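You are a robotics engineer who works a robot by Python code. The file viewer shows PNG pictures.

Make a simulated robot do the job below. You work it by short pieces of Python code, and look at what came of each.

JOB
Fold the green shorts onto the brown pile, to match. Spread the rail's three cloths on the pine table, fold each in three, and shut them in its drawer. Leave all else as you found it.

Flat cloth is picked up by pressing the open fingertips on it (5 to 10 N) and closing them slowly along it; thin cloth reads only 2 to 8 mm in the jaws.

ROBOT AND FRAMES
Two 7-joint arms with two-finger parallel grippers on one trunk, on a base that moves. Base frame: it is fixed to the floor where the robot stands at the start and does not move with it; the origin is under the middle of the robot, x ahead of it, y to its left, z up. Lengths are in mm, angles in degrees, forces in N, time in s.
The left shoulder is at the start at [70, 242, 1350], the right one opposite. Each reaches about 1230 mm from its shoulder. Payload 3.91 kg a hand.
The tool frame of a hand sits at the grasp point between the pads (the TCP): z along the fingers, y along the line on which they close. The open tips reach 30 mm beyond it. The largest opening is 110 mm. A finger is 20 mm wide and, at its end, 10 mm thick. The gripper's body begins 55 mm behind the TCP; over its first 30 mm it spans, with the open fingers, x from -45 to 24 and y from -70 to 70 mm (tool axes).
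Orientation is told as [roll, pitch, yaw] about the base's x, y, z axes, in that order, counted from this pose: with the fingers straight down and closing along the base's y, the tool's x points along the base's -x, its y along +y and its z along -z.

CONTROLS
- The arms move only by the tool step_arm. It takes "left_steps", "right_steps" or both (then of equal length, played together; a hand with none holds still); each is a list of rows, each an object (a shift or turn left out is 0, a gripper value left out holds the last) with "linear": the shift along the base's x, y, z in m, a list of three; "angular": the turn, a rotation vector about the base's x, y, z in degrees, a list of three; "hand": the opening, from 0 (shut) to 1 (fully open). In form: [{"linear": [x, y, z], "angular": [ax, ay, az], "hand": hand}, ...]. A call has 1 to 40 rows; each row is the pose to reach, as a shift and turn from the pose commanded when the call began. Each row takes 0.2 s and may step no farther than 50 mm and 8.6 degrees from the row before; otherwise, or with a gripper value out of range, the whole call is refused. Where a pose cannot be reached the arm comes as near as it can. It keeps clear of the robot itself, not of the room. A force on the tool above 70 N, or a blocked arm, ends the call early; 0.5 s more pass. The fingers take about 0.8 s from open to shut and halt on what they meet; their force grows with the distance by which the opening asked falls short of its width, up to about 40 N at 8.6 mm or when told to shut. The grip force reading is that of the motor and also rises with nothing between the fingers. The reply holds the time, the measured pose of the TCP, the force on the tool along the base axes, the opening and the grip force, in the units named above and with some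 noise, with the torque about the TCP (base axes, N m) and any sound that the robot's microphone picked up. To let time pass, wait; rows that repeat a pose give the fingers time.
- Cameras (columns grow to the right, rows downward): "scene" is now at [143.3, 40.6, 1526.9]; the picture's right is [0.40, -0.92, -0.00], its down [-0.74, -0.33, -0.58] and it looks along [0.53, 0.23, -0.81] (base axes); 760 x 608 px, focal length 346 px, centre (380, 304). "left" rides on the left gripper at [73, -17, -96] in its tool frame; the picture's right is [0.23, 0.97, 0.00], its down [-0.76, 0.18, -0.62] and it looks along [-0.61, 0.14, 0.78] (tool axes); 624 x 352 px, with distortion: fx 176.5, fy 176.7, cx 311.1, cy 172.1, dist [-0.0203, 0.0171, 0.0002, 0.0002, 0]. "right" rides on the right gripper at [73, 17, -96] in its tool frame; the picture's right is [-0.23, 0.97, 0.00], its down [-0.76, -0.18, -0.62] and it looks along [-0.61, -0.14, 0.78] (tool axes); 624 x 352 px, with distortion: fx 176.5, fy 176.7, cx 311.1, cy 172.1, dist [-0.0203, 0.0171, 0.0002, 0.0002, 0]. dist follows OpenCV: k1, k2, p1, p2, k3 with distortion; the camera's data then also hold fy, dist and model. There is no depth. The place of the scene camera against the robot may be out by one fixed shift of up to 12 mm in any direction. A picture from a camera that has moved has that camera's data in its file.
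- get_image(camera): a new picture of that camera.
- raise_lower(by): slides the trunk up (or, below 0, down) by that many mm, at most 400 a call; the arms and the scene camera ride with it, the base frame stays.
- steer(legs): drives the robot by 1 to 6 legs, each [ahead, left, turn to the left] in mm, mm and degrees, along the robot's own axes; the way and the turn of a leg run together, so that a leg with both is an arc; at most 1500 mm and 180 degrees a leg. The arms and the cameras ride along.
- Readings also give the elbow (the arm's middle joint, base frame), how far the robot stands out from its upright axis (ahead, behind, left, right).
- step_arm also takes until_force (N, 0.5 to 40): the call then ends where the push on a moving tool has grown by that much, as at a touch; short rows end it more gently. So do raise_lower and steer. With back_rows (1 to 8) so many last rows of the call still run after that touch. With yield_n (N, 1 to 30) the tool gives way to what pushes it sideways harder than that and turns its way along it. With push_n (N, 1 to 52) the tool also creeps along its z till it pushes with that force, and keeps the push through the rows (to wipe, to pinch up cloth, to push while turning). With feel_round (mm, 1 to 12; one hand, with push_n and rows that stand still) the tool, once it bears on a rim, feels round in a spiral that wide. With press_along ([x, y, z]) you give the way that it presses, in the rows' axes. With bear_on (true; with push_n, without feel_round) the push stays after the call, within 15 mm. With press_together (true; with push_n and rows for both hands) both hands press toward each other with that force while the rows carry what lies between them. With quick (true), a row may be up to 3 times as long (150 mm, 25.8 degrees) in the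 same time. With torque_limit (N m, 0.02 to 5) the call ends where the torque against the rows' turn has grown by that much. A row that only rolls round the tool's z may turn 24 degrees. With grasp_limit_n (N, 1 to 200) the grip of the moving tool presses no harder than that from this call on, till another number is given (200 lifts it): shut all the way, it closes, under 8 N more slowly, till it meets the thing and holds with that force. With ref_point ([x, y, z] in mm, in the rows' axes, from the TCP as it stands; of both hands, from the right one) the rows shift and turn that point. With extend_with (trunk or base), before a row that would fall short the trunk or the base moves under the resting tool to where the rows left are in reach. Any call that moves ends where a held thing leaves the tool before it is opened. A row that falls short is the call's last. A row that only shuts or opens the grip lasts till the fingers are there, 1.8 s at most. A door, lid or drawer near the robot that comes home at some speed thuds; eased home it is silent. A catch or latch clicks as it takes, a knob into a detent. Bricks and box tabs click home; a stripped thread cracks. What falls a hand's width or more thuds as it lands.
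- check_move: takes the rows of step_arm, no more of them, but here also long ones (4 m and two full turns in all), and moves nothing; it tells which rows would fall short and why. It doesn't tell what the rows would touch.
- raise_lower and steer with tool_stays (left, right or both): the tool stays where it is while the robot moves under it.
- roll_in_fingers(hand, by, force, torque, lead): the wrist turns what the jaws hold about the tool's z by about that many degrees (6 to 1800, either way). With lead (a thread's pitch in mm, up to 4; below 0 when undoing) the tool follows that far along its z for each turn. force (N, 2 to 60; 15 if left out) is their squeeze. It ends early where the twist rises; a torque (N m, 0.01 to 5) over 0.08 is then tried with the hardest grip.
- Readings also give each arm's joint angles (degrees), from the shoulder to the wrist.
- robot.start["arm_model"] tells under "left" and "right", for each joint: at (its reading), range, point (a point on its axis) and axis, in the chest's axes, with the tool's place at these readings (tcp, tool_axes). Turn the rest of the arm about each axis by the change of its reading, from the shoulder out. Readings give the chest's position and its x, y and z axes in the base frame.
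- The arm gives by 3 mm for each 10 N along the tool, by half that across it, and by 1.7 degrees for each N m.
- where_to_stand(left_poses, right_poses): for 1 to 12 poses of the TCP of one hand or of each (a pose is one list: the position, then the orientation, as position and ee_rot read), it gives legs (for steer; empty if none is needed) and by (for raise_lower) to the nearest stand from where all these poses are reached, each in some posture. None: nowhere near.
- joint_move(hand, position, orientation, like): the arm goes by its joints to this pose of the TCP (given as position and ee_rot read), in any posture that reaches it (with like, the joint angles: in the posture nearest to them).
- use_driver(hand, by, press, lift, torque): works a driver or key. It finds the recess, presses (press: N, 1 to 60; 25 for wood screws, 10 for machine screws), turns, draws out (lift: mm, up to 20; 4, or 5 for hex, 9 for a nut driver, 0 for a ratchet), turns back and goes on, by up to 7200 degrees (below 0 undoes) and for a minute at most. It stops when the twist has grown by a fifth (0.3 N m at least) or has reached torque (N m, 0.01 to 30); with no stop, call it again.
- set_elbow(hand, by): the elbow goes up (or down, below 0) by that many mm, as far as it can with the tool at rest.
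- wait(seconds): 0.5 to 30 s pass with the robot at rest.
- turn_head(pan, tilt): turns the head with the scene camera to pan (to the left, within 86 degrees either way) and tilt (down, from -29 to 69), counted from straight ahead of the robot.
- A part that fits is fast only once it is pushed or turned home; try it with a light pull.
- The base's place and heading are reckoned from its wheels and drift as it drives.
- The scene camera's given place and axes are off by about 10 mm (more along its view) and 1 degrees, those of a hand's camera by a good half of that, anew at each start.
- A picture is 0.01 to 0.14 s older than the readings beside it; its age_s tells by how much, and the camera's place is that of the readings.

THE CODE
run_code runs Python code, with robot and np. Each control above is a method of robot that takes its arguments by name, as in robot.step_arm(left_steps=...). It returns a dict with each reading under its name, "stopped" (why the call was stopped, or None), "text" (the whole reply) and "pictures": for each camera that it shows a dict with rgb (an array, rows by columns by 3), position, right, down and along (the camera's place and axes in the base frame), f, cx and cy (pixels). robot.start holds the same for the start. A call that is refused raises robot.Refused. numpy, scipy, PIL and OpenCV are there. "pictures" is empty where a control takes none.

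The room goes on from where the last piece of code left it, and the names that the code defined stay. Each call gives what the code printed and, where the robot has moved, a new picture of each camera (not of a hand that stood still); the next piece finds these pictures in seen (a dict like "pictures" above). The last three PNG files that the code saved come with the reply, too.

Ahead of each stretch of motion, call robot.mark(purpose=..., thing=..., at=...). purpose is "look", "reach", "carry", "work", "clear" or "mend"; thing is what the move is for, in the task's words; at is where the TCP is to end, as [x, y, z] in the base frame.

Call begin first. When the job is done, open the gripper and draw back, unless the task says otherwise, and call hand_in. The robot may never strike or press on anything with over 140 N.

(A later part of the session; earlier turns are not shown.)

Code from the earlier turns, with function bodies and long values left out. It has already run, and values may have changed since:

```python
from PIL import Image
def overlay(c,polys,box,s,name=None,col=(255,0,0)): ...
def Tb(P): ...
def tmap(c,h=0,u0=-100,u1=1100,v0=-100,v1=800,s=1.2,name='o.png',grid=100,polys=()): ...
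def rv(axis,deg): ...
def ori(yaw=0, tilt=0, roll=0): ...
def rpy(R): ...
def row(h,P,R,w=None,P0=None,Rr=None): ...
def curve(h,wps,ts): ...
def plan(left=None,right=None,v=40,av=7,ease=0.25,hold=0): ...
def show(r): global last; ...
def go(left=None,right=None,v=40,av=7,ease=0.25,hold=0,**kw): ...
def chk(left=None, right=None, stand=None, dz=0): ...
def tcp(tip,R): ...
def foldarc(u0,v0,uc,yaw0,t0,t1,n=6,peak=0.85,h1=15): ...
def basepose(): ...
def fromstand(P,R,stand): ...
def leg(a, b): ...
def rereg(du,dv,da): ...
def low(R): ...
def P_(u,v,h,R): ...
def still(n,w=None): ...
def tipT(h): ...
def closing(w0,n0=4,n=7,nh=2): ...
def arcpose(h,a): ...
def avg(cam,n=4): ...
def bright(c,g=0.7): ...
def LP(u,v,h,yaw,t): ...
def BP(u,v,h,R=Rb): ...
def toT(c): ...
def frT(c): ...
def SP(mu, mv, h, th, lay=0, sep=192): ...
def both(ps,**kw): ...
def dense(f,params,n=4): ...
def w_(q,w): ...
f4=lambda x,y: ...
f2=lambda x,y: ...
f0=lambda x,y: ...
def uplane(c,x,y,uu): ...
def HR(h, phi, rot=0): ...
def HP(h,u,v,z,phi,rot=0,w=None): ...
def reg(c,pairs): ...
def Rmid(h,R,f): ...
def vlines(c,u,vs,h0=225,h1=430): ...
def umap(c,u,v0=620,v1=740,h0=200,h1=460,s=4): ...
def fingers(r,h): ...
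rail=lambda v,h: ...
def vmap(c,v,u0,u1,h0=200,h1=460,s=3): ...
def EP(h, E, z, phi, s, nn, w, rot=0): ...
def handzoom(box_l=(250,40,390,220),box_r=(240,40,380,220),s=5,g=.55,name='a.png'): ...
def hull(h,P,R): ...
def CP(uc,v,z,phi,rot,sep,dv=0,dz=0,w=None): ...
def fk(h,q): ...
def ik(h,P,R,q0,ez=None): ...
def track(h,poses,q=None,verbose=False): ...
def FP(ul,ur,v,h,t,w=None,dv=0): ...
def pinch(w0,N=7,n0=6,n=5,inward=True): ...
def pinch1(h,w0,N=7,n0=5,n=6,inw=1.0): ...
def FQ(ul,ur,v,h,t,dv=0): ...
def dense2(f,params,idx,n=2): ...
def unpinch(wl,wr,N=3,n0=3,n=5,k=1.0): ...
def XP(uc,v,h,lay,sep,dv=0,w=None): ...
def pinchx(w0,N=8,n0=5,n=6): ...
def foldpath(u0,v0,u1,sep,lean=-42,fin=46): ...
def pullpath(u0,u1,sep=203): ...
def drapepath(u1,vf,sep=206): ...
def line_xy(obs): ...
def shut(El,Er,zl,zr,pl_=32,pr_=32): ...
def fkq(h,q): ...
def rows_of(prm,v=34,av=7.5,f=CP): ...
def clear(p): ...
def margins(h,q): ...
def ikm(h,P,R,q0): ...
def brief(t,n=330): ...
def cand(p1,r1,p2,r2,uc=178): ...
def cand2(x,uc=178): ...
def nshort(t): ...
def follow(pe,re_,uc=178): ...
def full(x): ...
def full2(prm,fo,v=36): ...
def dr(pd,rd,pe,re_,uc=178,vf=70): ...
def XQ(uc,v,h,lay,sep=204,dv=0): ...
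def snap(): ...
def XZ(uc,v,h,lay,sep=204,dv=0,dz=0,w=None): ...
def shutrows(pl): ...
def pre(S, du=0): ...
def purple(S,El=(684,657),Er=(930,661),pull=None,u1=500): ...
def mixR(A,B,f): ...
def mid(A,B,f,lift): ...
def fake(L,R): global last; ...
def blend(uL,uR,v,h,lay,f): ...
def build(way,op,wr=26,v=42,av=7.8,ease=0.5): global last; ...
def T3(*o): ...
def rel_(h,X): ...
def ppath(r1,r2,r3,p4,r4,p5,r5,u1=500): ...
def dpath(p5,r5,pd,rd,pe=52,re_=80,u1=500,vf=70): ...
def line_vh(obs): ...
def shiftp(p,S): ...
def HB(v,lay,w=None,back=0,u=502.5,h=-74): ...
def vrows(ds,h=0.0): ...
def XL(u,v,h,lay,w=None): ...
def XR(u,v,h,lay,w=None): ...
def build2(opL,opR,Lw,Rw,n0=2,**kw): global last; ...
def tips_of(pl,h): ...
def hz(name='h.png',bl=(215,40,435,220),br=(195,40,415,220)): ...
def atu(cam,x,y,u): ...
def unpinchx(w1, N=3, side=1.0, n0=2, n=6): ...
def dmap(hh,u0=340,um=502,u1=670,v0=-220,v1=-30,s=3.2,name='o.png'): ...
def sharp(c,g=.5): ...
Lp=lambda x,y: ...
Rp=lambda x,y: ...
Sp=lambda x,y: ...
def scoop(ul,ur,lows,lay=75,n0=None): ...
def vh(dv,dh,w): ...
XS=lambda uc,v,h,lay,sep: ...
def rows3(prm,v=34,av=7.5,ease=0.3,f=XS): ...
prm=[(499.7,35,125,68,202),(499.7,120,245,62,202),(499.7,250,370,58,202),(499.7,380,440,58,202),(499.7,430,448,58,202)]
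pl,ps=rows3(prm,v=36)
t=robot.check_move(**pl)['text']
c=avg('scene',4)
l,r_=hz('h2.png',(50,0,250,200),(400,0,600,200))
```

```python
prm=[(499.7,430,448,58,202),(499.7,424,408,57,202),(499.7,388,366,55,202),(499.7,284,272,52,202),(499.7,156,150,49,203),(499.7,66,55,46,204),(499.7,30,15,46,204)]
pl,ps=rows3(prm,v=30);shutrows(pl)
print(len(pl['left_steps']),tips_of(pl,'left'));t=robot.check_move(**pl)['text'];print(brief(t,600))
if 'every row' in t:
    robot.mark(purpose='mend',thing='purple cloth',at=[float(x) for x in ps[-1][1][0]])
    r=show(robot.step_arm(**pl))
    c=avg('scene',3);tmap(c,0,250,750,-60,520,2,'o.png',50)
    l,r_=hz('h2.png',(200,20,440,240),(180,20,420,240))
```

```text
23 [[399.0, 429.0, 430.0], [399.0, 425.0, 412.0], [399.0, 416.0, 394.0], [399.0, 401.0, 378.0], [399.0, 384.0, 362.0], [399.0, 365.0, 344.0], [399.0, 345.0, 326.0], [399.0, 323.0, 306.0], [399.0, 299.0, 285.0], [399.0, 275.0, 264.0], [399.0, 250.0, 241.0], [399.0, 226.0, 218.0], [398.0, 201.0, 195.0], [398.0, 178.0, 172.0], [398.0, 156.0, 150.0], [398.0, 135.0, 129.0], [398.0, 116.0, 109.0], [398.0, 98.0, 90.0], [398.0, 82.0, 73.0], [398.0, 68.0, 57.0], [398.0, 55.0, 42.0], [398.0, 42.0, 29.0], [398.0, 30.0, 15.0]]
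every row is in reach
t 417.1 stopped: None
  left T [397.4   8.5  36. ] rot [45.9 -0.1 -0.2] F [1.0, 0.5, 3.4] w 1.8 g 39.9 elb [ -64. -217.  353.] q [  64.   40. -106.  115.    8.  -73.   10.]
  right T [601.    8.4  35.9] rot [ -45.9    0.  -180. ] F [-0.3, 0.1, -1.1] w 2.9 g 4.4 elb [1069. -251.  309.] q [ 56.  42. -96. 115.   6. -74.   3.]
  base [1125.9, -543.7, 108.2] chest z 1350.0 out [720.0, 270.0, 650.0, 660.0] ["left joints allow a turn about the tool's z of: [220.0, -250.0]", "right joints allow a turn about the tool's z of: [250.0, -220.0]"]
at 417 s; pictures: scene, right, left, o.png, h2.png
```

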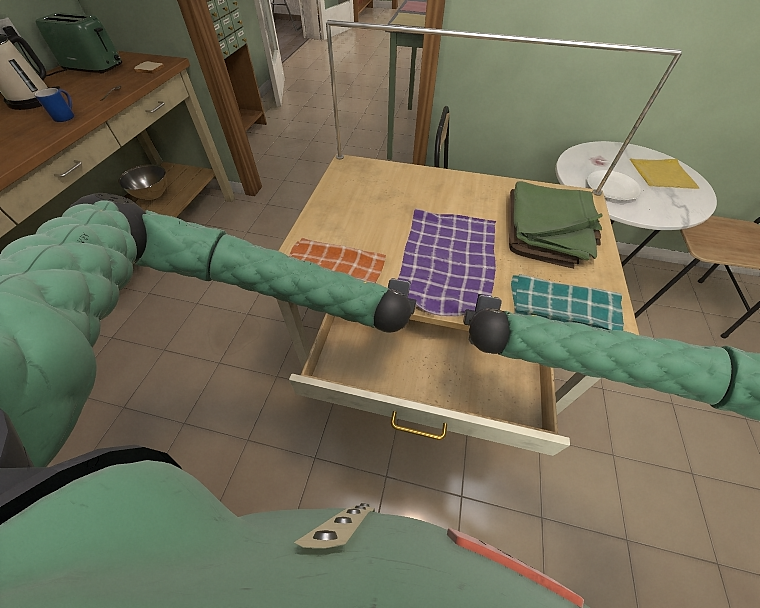

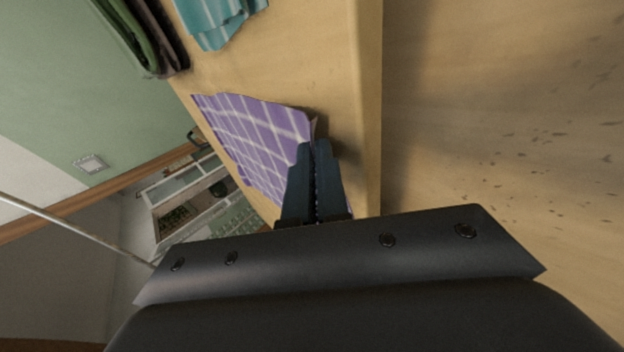

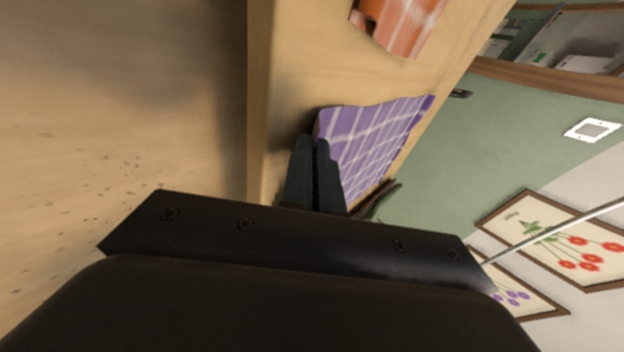

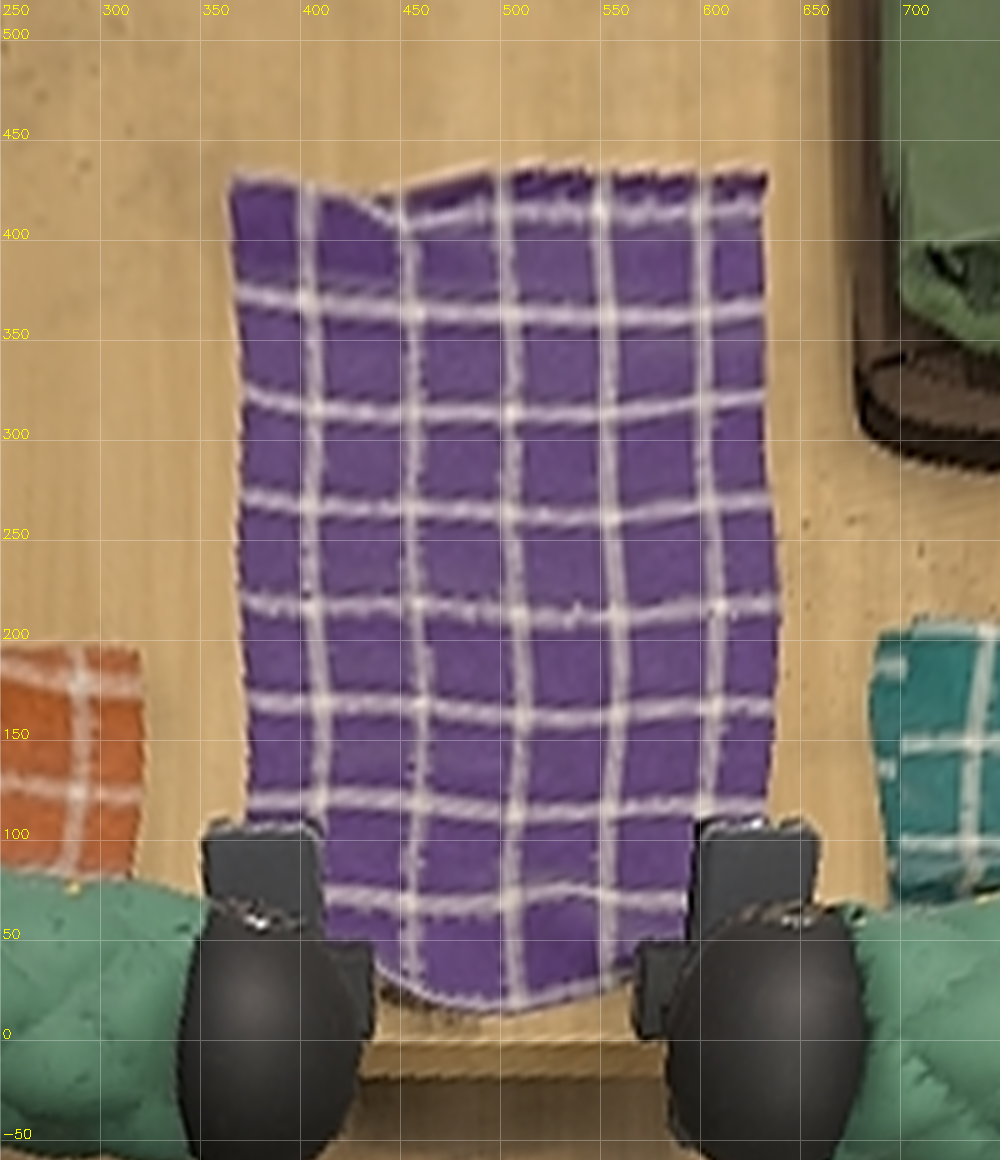

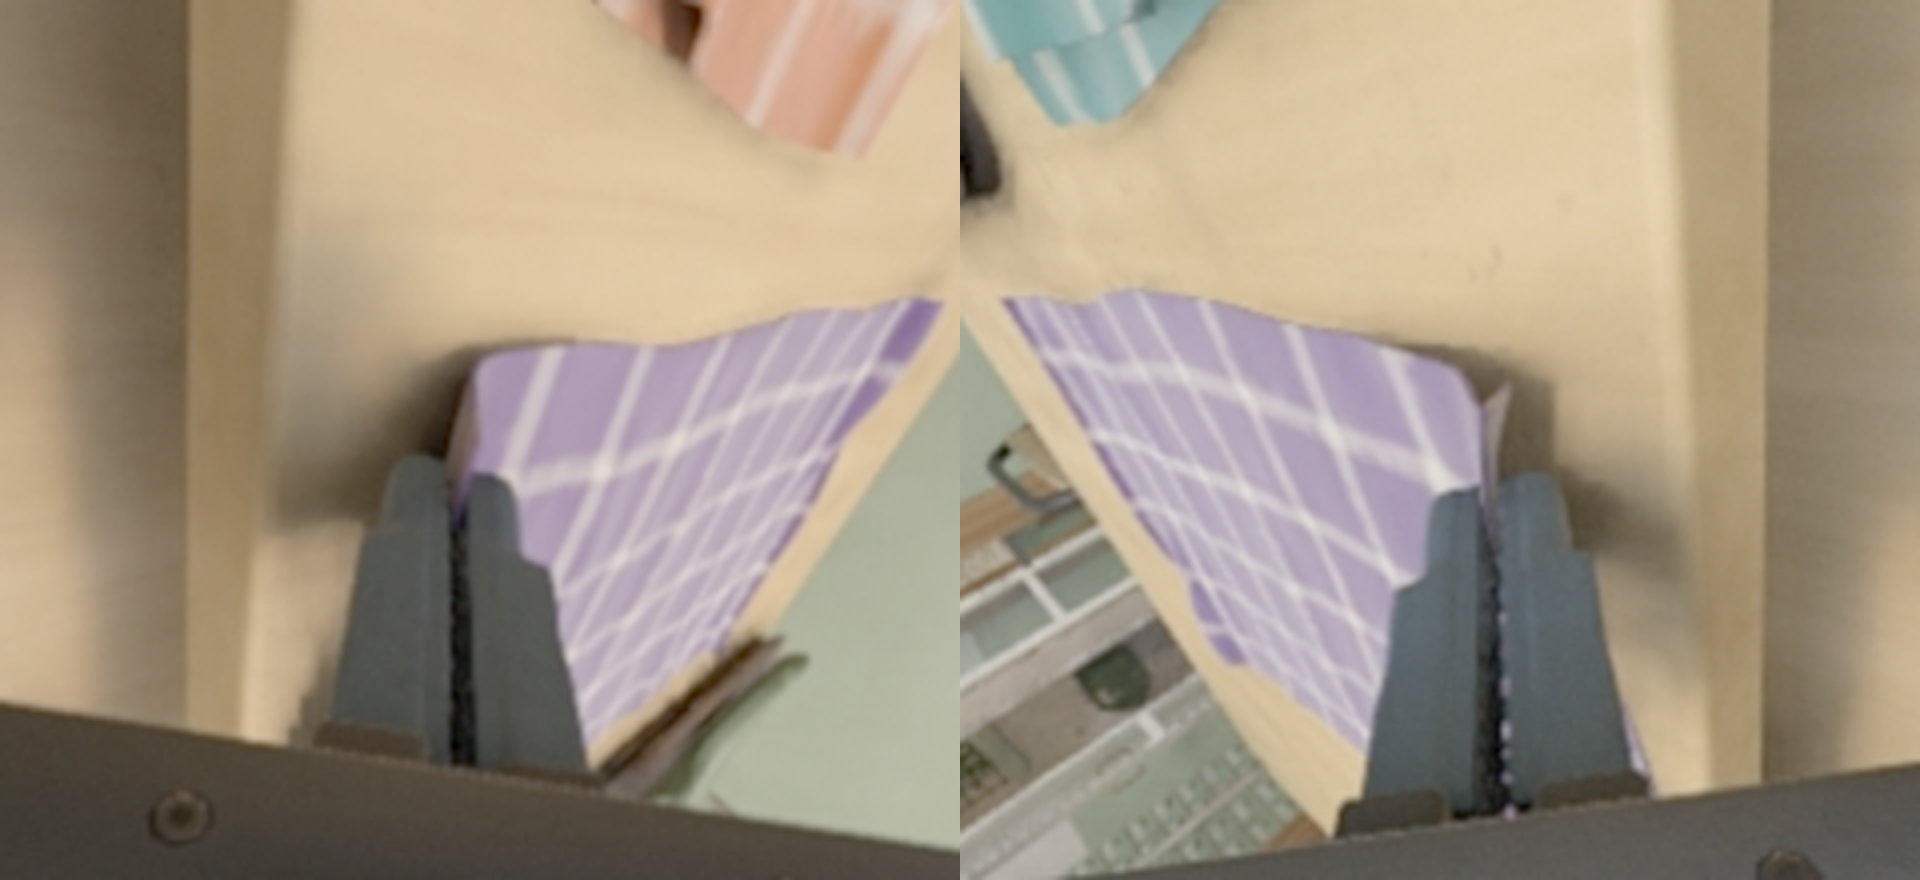

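```python
op=XP(499.7,31,22,46,204,0,22)
way=[XP(499.7,-4,27,46,204,0,24),XP(499.7,-6,62,38,204,0,34),XP(500,60,92,18,204,0,50),XP(501,135,70,2,204,0,54)]
pl=build2(op[0],op[1],[q[0] for q in way],[q[1] for q in way],n0=2,v=34,av=7.5,ease=0.25)
print(len(pl['left_steps']),tips_of(pl,'left'),[round(x['hand']*110) for x in pl['left_steps']]);t=robot.check_move(**pl)['text'];print(brief(t,600))
```

```text
11 [[398.0, 31.0, 22.0], [398.0, 31.0, 22.0], [398.0, 3.0, 24.0], [398.0, -5.0, 33.0], [398.0, -6.0, 63.0], [398.0, 8.0, 79.0], [398.0, 40.0, 90.0], [398.0, 69.0, 91.0], [398.0, 94.0, 87.0], [399.0, 115.0, 80.0], [399.0, 135.0, 70.0]] [22, 22, 23, 27, 34, 40, 46, 51, 52, 53, 54]
every row is in reach
at 417 s; pictures: scene
```

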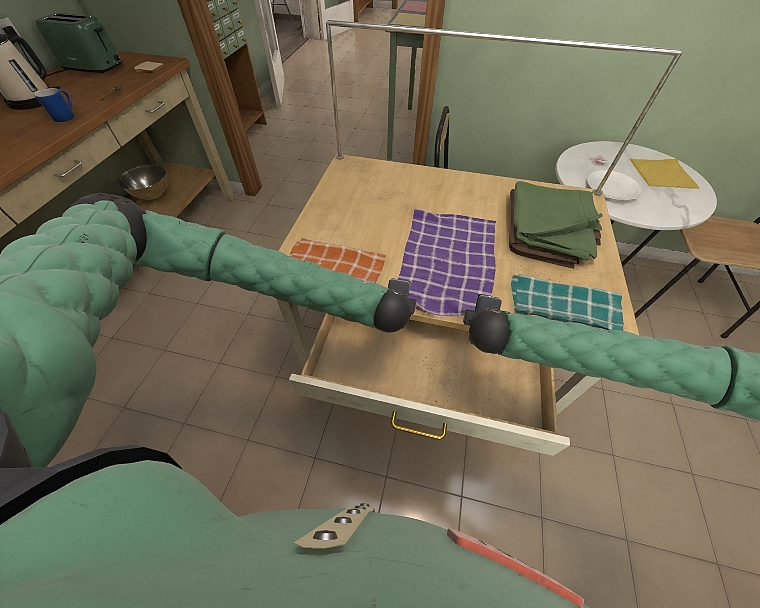

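```python
robot.mark(purpose='clear',thing='purple cloth',at=[float(x) for x in way[-1][1][0]])
r=show(robot.step_arm(**pl))
c=avg('scene',3);tmap(c,2,250,750,-60,520,2,'o.png',50)
dmap(2,u0=340,um=502,u1=670,v0=-20,v1=260,s=3.2,name='d.png')
```

```text
t 420.3 stopped: None
  left T [399.5 133.4  99.9] rot [ 2.  -0.1 -0. ] F [0.2, -0.4, 0.4] w 54.0 g 0.0 elb [  -6. -150.  429.] q [ 75.  32. -97.  92.  75. -74. -28.]
  right T [603.8 133.7  99.8] rot [  -2.1   -0.1 -179.8] F [0.0, -0.1, -0.9] w 53.3 g 0.1 elb [1009. -167.  381.] q [ 68.  34. -87.  92.  69. -80. -31.]
  base [1125.9, -543.7, 108.2] chest z 1349.9 out [860.0, 270.0, 590.0, 600.0] ["left joints allow a turn about the tool's z of: [140.0, -240.0]", "right joints allow a turn about the tool's z of: [240.0, -140.0]"]
at 420 s; pictures: scene, right, left, o.png, d.png
```

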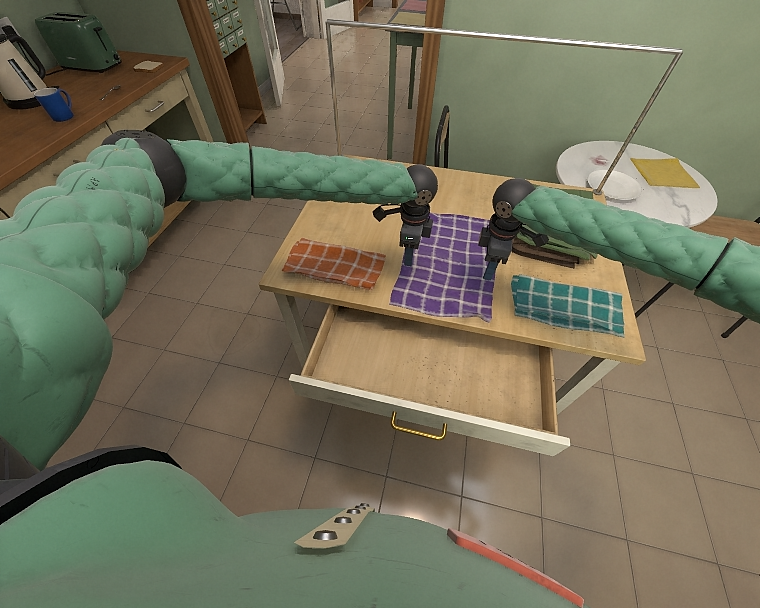

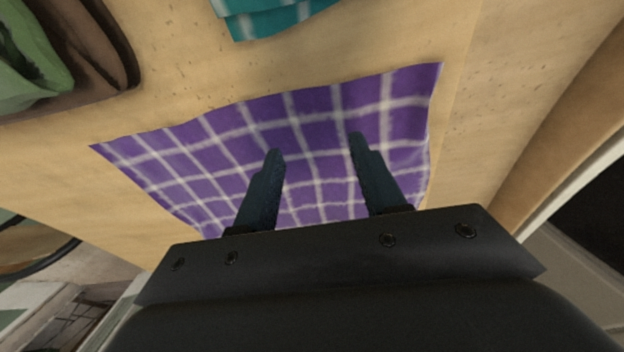

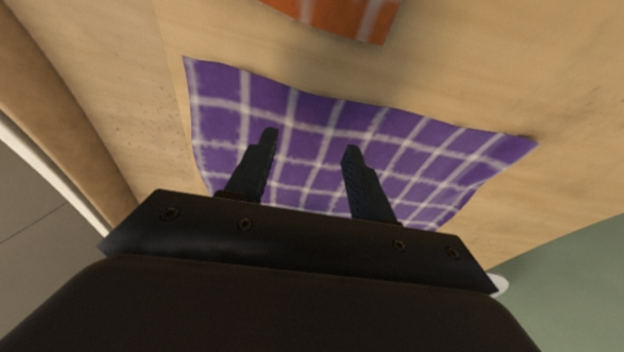

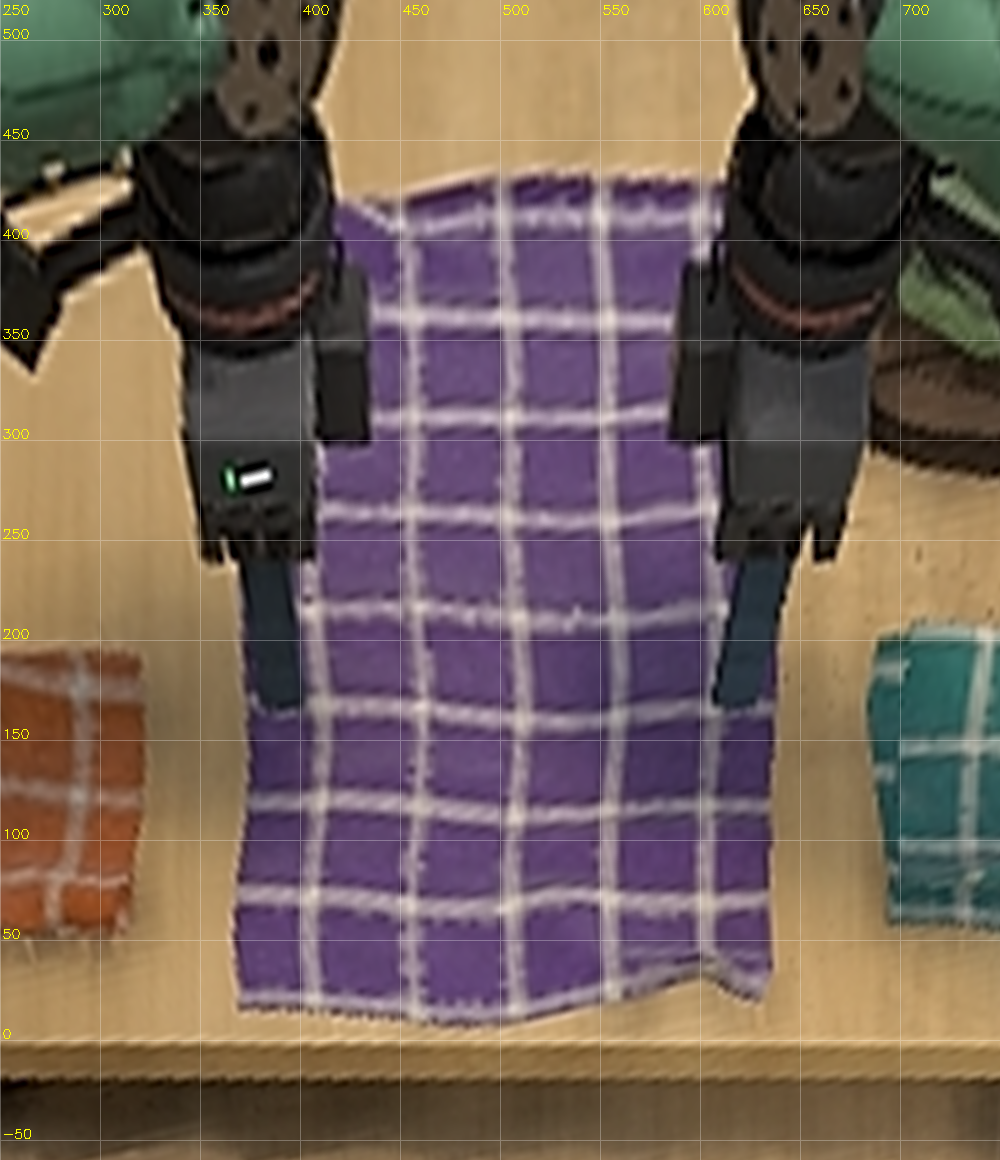

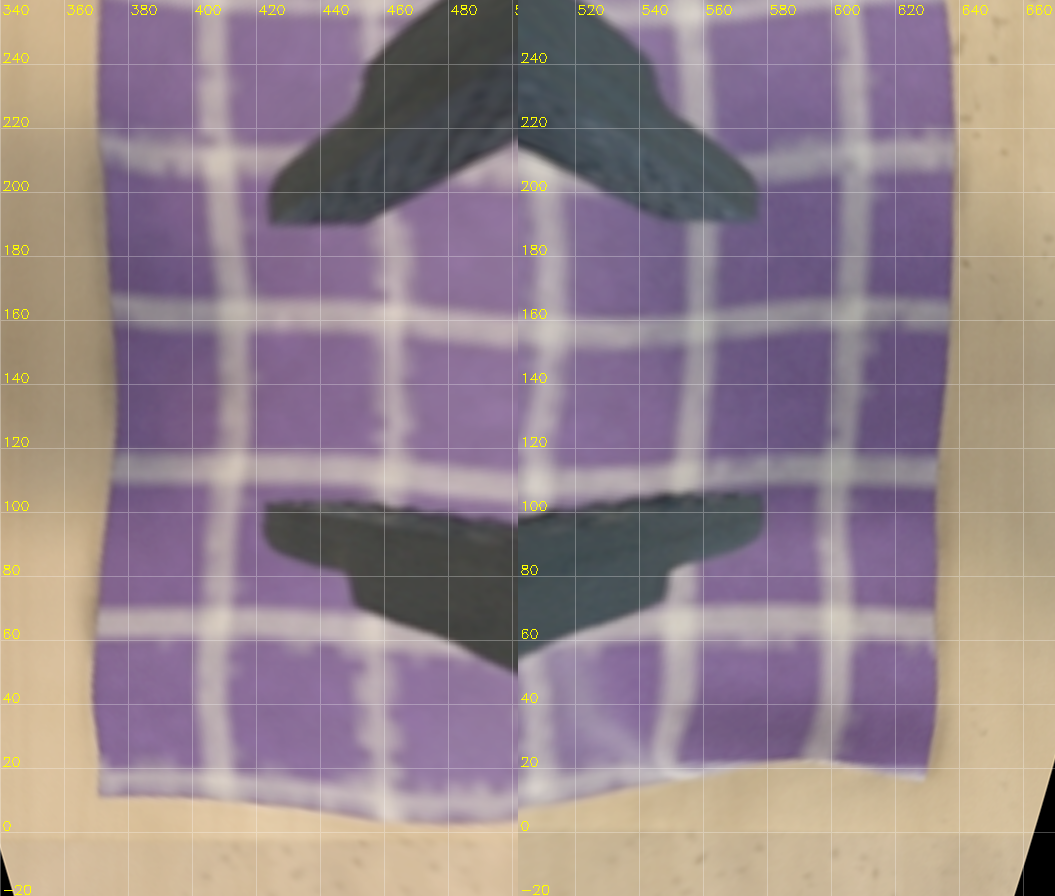

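```python
ps=[XP(502.5,141,35,0,204,0,54),XP(502.5,142,8,0,204,0,54)]
robot.mark(purpose='reach',thing='purple cloth',at=[float(x) for x in ps[-1][1][0]])
r=both(ps,v=22)
r=pinchx(54)
l,r_=hz('h2.png',(200,40,440,240),(180,40,420,240))
```

```text
t 421.5 stopped: None
  left T [400.1 142.8  38. ] rot [ 0.   0.2 -0. ] F [-0.1, -0.4, 0.3] w 54.0 g 0.0 elb [  16. -145.  400.] q [ 72.  30. -98.  85.  75. -72. -31.]
  right T [604.1 142.1  37.6] rot [   0.     0.3 -179.8] F [-0.3, -0.4, -0.5] w 53.3 g 0.0 elb [ 989. -167.  353.] q [ 65.  32. -88.  86.  69. -78. -34.]
  base [1125.9, -543.7, 108.2] chest z 1349.2 out [880.0, 270.0, 570.0, 580.0] ["left joints allow a turn about the tool's z of: [140.0, -210.0]", "right joints allow a turn about the tool's z of: [250.0, -140.0]"]
t 424.8 stopped: None
  left T [400.8 142.9  34.6] rot [ 0.2  0.2 -0.1] F [1.4, -0.3, 6.3] w 2.5 g 40.0 elb [  18. -146.  397.] q [ 72.  30. -98.  85.  74. -72. -32.]
  right T [604.1 142.7  34.7] rot [  -0.1   -0.1 -180. ] F [-1.1, -0.1, 7.6] w 2.5 g 33.4 elb [ 987. -168.  350.] q [ 65.  31. -87.  85.  69. -78. -34.]
  base [1125.9, -543.7, 108.2] chest z 1349.2 out [880.0, 270.0, 570.0, 580.0] ["left joints allow a turn about the tool's z of: [140.0, -210.0]", "right joints allow a turn about the tool's z of: [250.0, -140.0]"]
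[400.7 143.    4.6] [604.  142.7   4.7]
at 425 s; pictures: scene, right, left, h2.png
```

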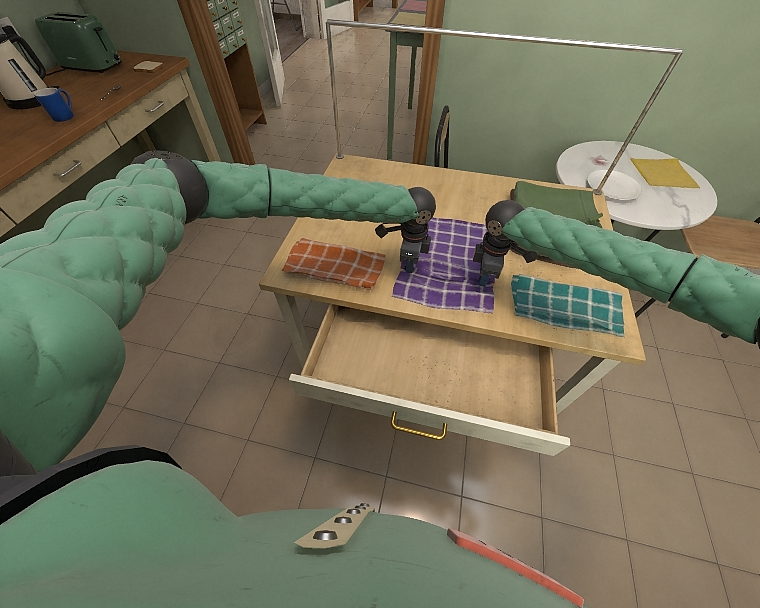

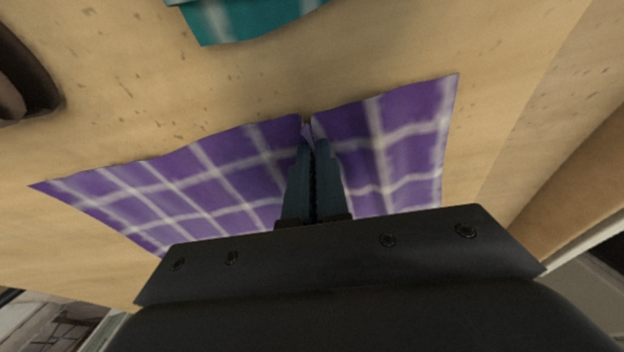

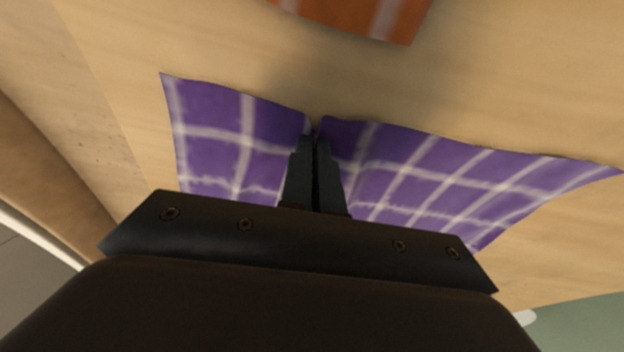

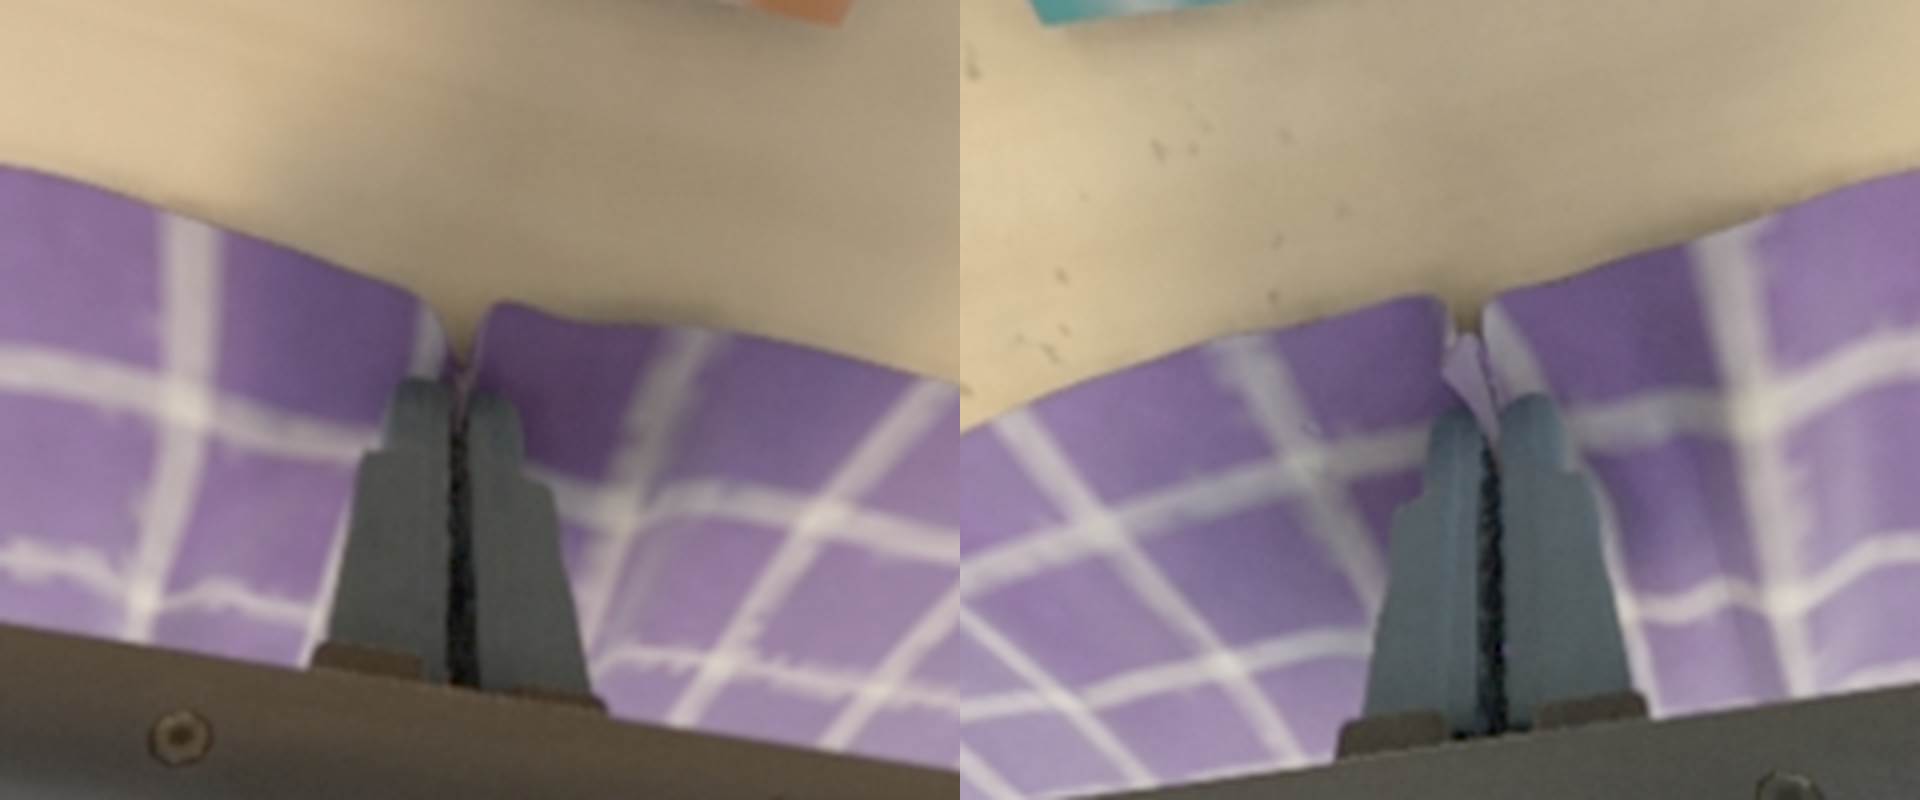

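```python
prm=[(502.4,143,4.6,0,203.4),(502.4,141,40,-3,203.4),(502.4,112,155,-14,203.4),(502.4,58,258,-25,203.4),(502.4,18,290,-30,203.4)]
pl,ps=rows3(prm,v=32);shutrows(pl)
print(len(pl['left_steps']),tips_of(pl,'left'));t=robot.check_move(**pl)['text'];print(brief(t,600))
if 'every row' in t:
    robot.mark(purpose='work',thing='purple cloth',at=[float(x) for x in ps[-1][1][0]])
    r=show(robot.step_arm(**pl))
    c=avg('scene',3);Image.fromarray(vmap(c,18,340,660,-20,320,3)).save('v.png')
    l,r_=hz('h2.png',(160,0,460,240),(160,0,460,240))
```

```text
12 [[401.0, 142.0, 23.0], [401.0, 141.0, 44.0], [401.0, 137.0, 68.0], [401.0, 131.0, 96.0], [401.0, 122.0, 127.0], [401.0, 110.0, 159.0], [401.0, 97.0, 192.0], [401.0, 83.0, 221.0], [401.0, 67.0, 246.0], [401.0, 51.0, 265.0], [401.0, 34.0, 279.0], [401.0, 18.0, 290.0]]
every row is in reach
t 427.7 stopped: None
  left T [400.5  32.7 313.7] rot [-30.2   0.   -0. ] F [0.3, 0.1, -0.9] w 2.5 g 39.7 elb [ -26. -147.  502.] q [  84.   35.  -88.   98.  111. -102.  -25.]
  right T [604.1  32.9 312.6] rot [  30.     0.4 -179.9] F [0.1, -0.5, -0.5] w 2.5 g 33.8 elb [1028. -150.  490.] q [  82.   36.  -86.   98.  110. -104.  -24.]
  base [1125.9, -543.7, 108.2] chest z 1349.6 out [870.0, 270.0, 600.0, 620.0] ["left joints allow a turn about the tool's z of: [150.0, -220.0]", "right joints allow a turn about the tool's z of: [220.0, -150.0]"]
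at 430 s; pictures: scene, right, left, v.png
```

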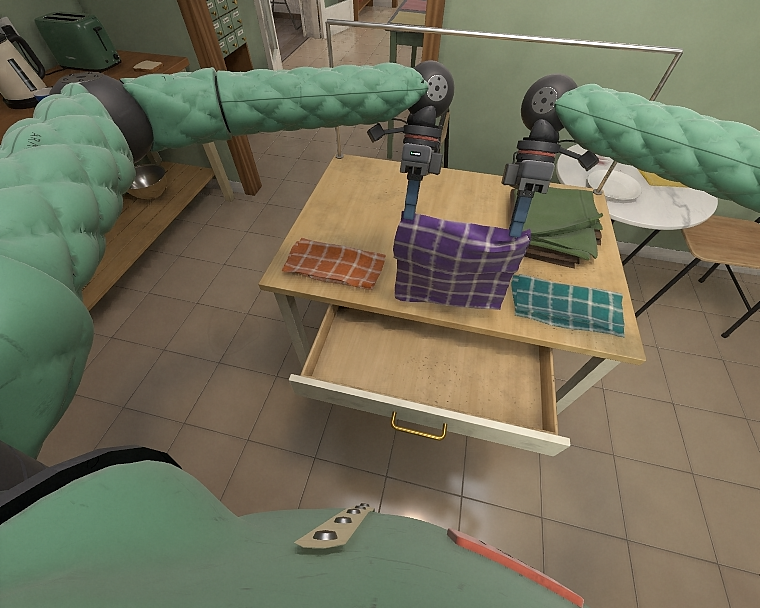

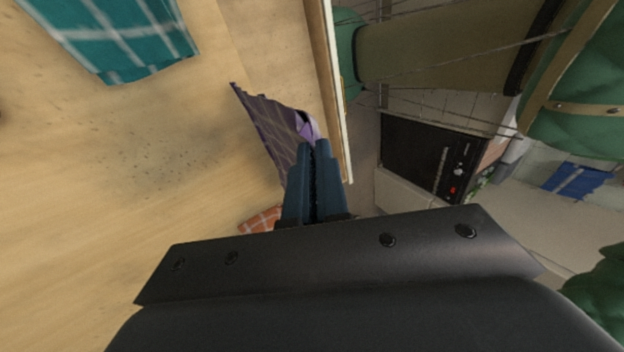

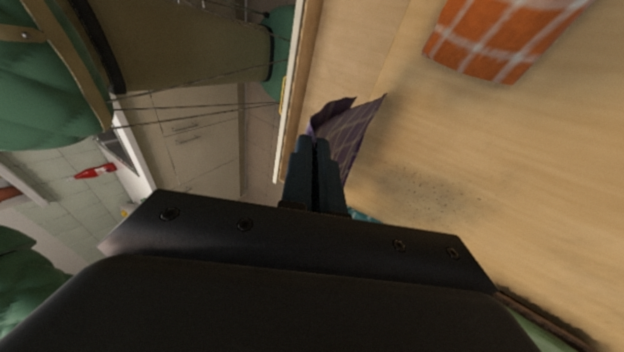

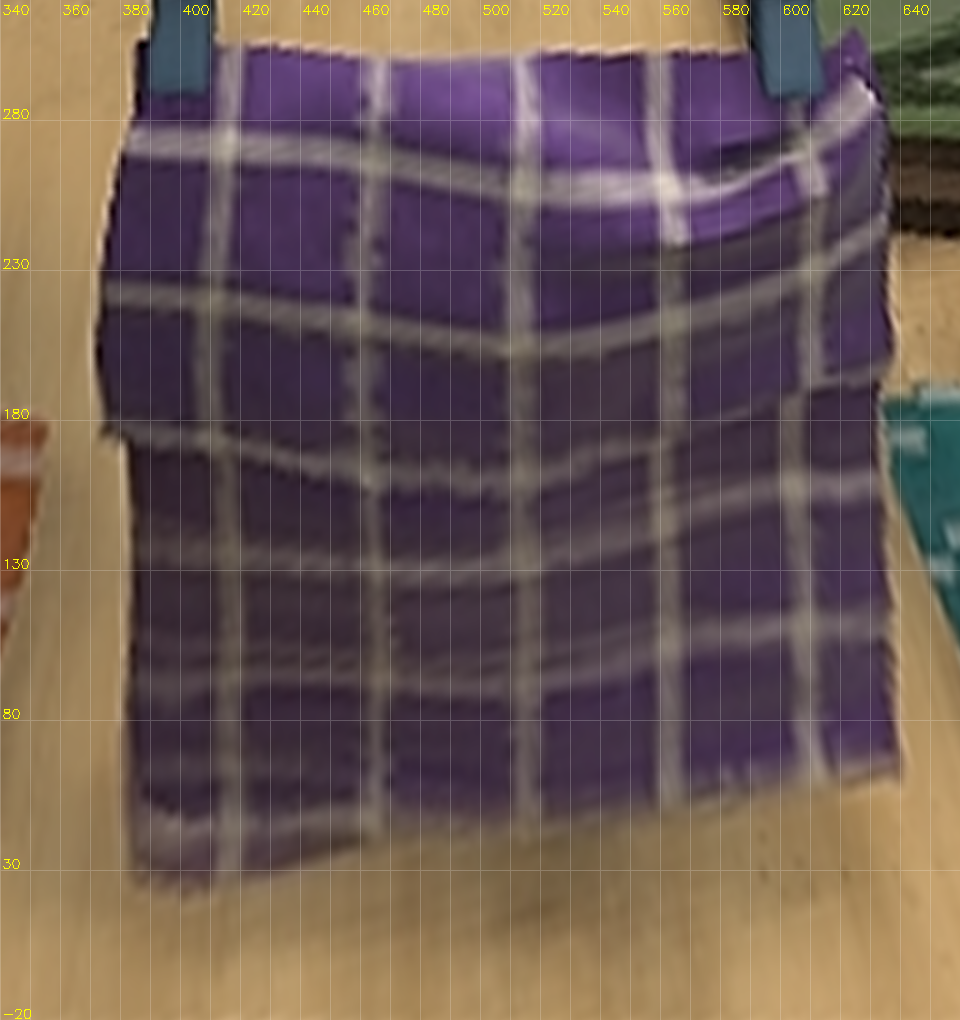

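```python
import time
time.sleep(2)
c=avg('scene',3);Image.fromarray(vmap(bright(c,.7),18,340,660,-20,320,3)).save('v.png')
l=avg('left',3);r_=avg('right',3)
Image.fromarray(np.hstack([overlay(bright(l,.5),[],(285,70,405,190),8),overlay(bright(r_,.5),[],(215,60,335,180),8)])).save('h3.png')
```

```text
at 430 s; pictures: v.png, h3.png
```

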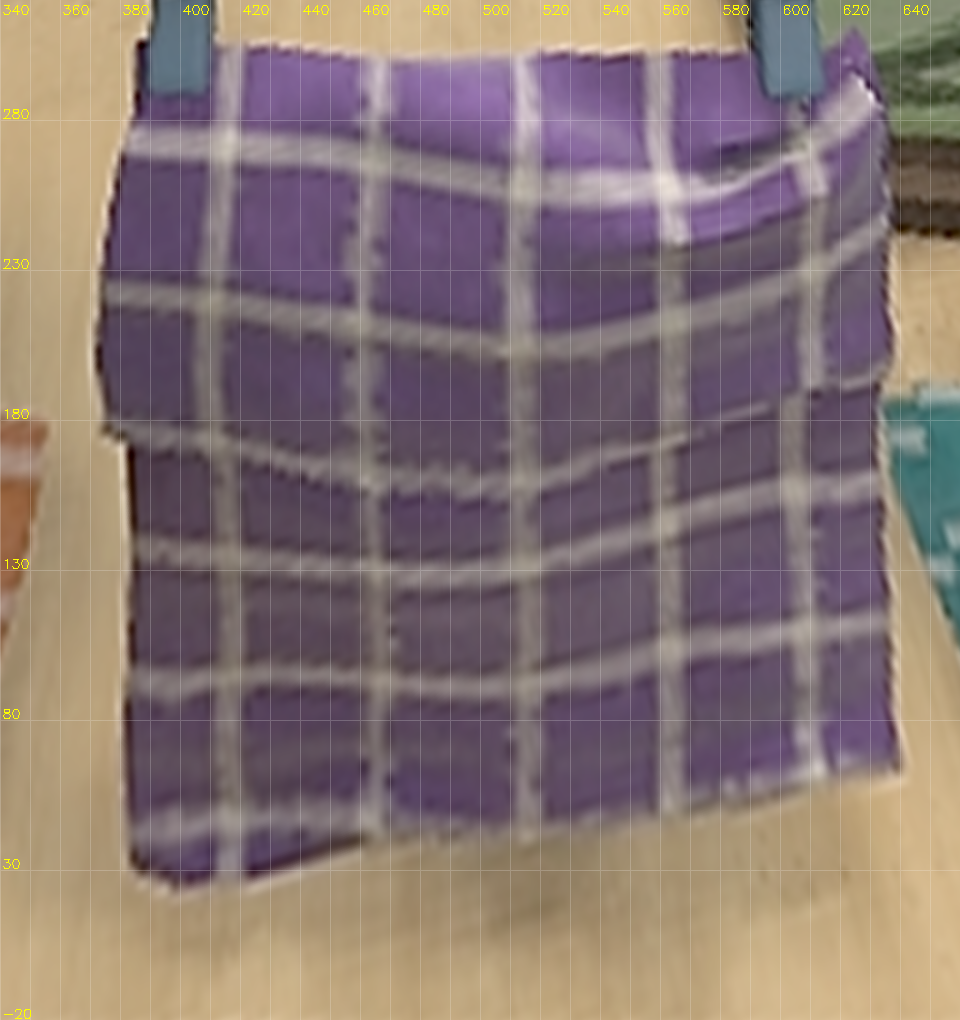

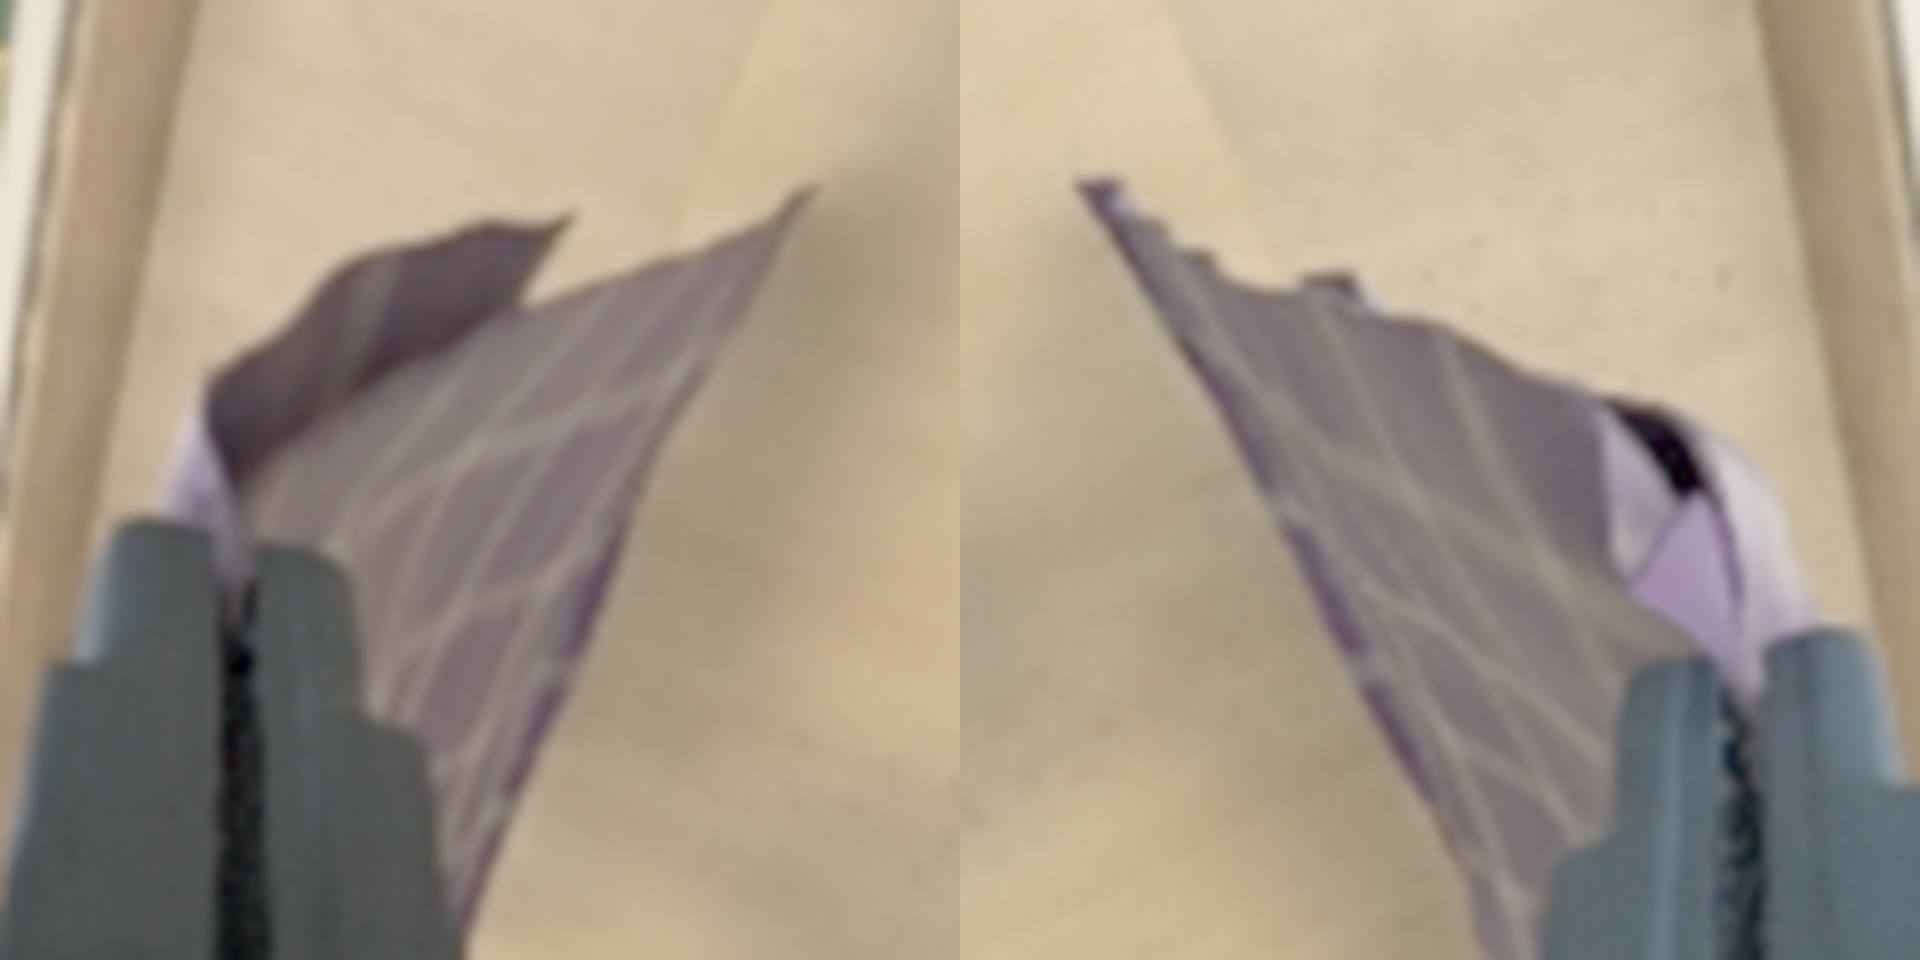

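```python
XD=lambda uc,v,h,lay,sep,dv,dz: XZ(uc,v,h,lay,sep,dv,dz)
prm=[(502.4,18,290,-30,203.4,0,0.5),(502.4,32,269,-29,203,0,6),(502.4,44,245,-28,202.8,0,8),(502.4,122,212,-20,202.8,0,8),(502.4,218,117,-4,202.8,0,8)]
pl,ps=rows3(prm,v=28,f=XD);shutrows(pl)
print(len(pl['left_steps']),tips_of(pl,'left'),tips_of(pl,'right'));t=robot.check_move(**pl)['text'];print(brief(t,600))
if 'every row' in t:
    robot.mark(purpose='work',thing='purple cloth',at=[float(x) for x in ps[-1][1][0]])
    r=show(robot.step_arm(**pl));time.sleep(1)
    c=avg('scene',3);tmap(bright(c,.8),2,320,690,-30,340,3,'o.png',20)
    dmap(2,u0=340,um=502,u1=670,v0=0,v1=260,s=3.6,name='d.png')
```

```text
11 [[401.0, 28.0, 281.0], [401.0, 36.0, 268.0], [401.0, 47.0, 250.0], [401.0, 73.0, 238.0], [401.0, 104.0, 227.0], [401.0, 133.0, 214.0], [401.0, 158.0, 194.0], [401.0, 179.0, 174.0], [401.0, 195.0, 156.0], [401.0, 208.0, 140.0], [401.0, 218.0, 125.0]] [[604.0, 28.0, 272.0], [604.0, 36.0, 254.0], [604.0, 47.0, 234.0], [604.0, 73.0, 222.0], [604.0, 104.0, 211.0], [604.0, 133.0, 198.0], [604.0, 158.0, 178.0], [604.0, 179.0, 158.0], [604.0, 195.0, 140.0], [604.0, 208.0, 124.0], [604.0, 218.0, 109.0]]
every row is in reach
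t 433.2 stopped: None
  left T [400.4 219.8 154.4] rot [-4.2  0.2 -0.1] F [0.1, 0.0, -0.1] w 2.2 g 41.0 elb [  45. -118.  454.] q [ 79.  26. -94.  76.  85. -82. -40.]
  right T [603.8 219.5 138.6] rot [   4.1   -0.1 -179.8] F [0.0, -0.5, -0.7] w 2.5 g 33.5 elb [ 957. -123.  435.] q [ 76.  28. -91.  76.  82. -82. -40.]
  base [1125.9, -543.7, 108.2] chest z 1350.4 out [970.0, 270.0, 540.0, 550.0] ["left joints allow a turn about the tool's z of: [130.0, -210.0]", "right joints allow a turn about the tool's z of: [210.0, -130.0]"]
at 434 s; pictures: scene, right, left, o.png, d.png
```

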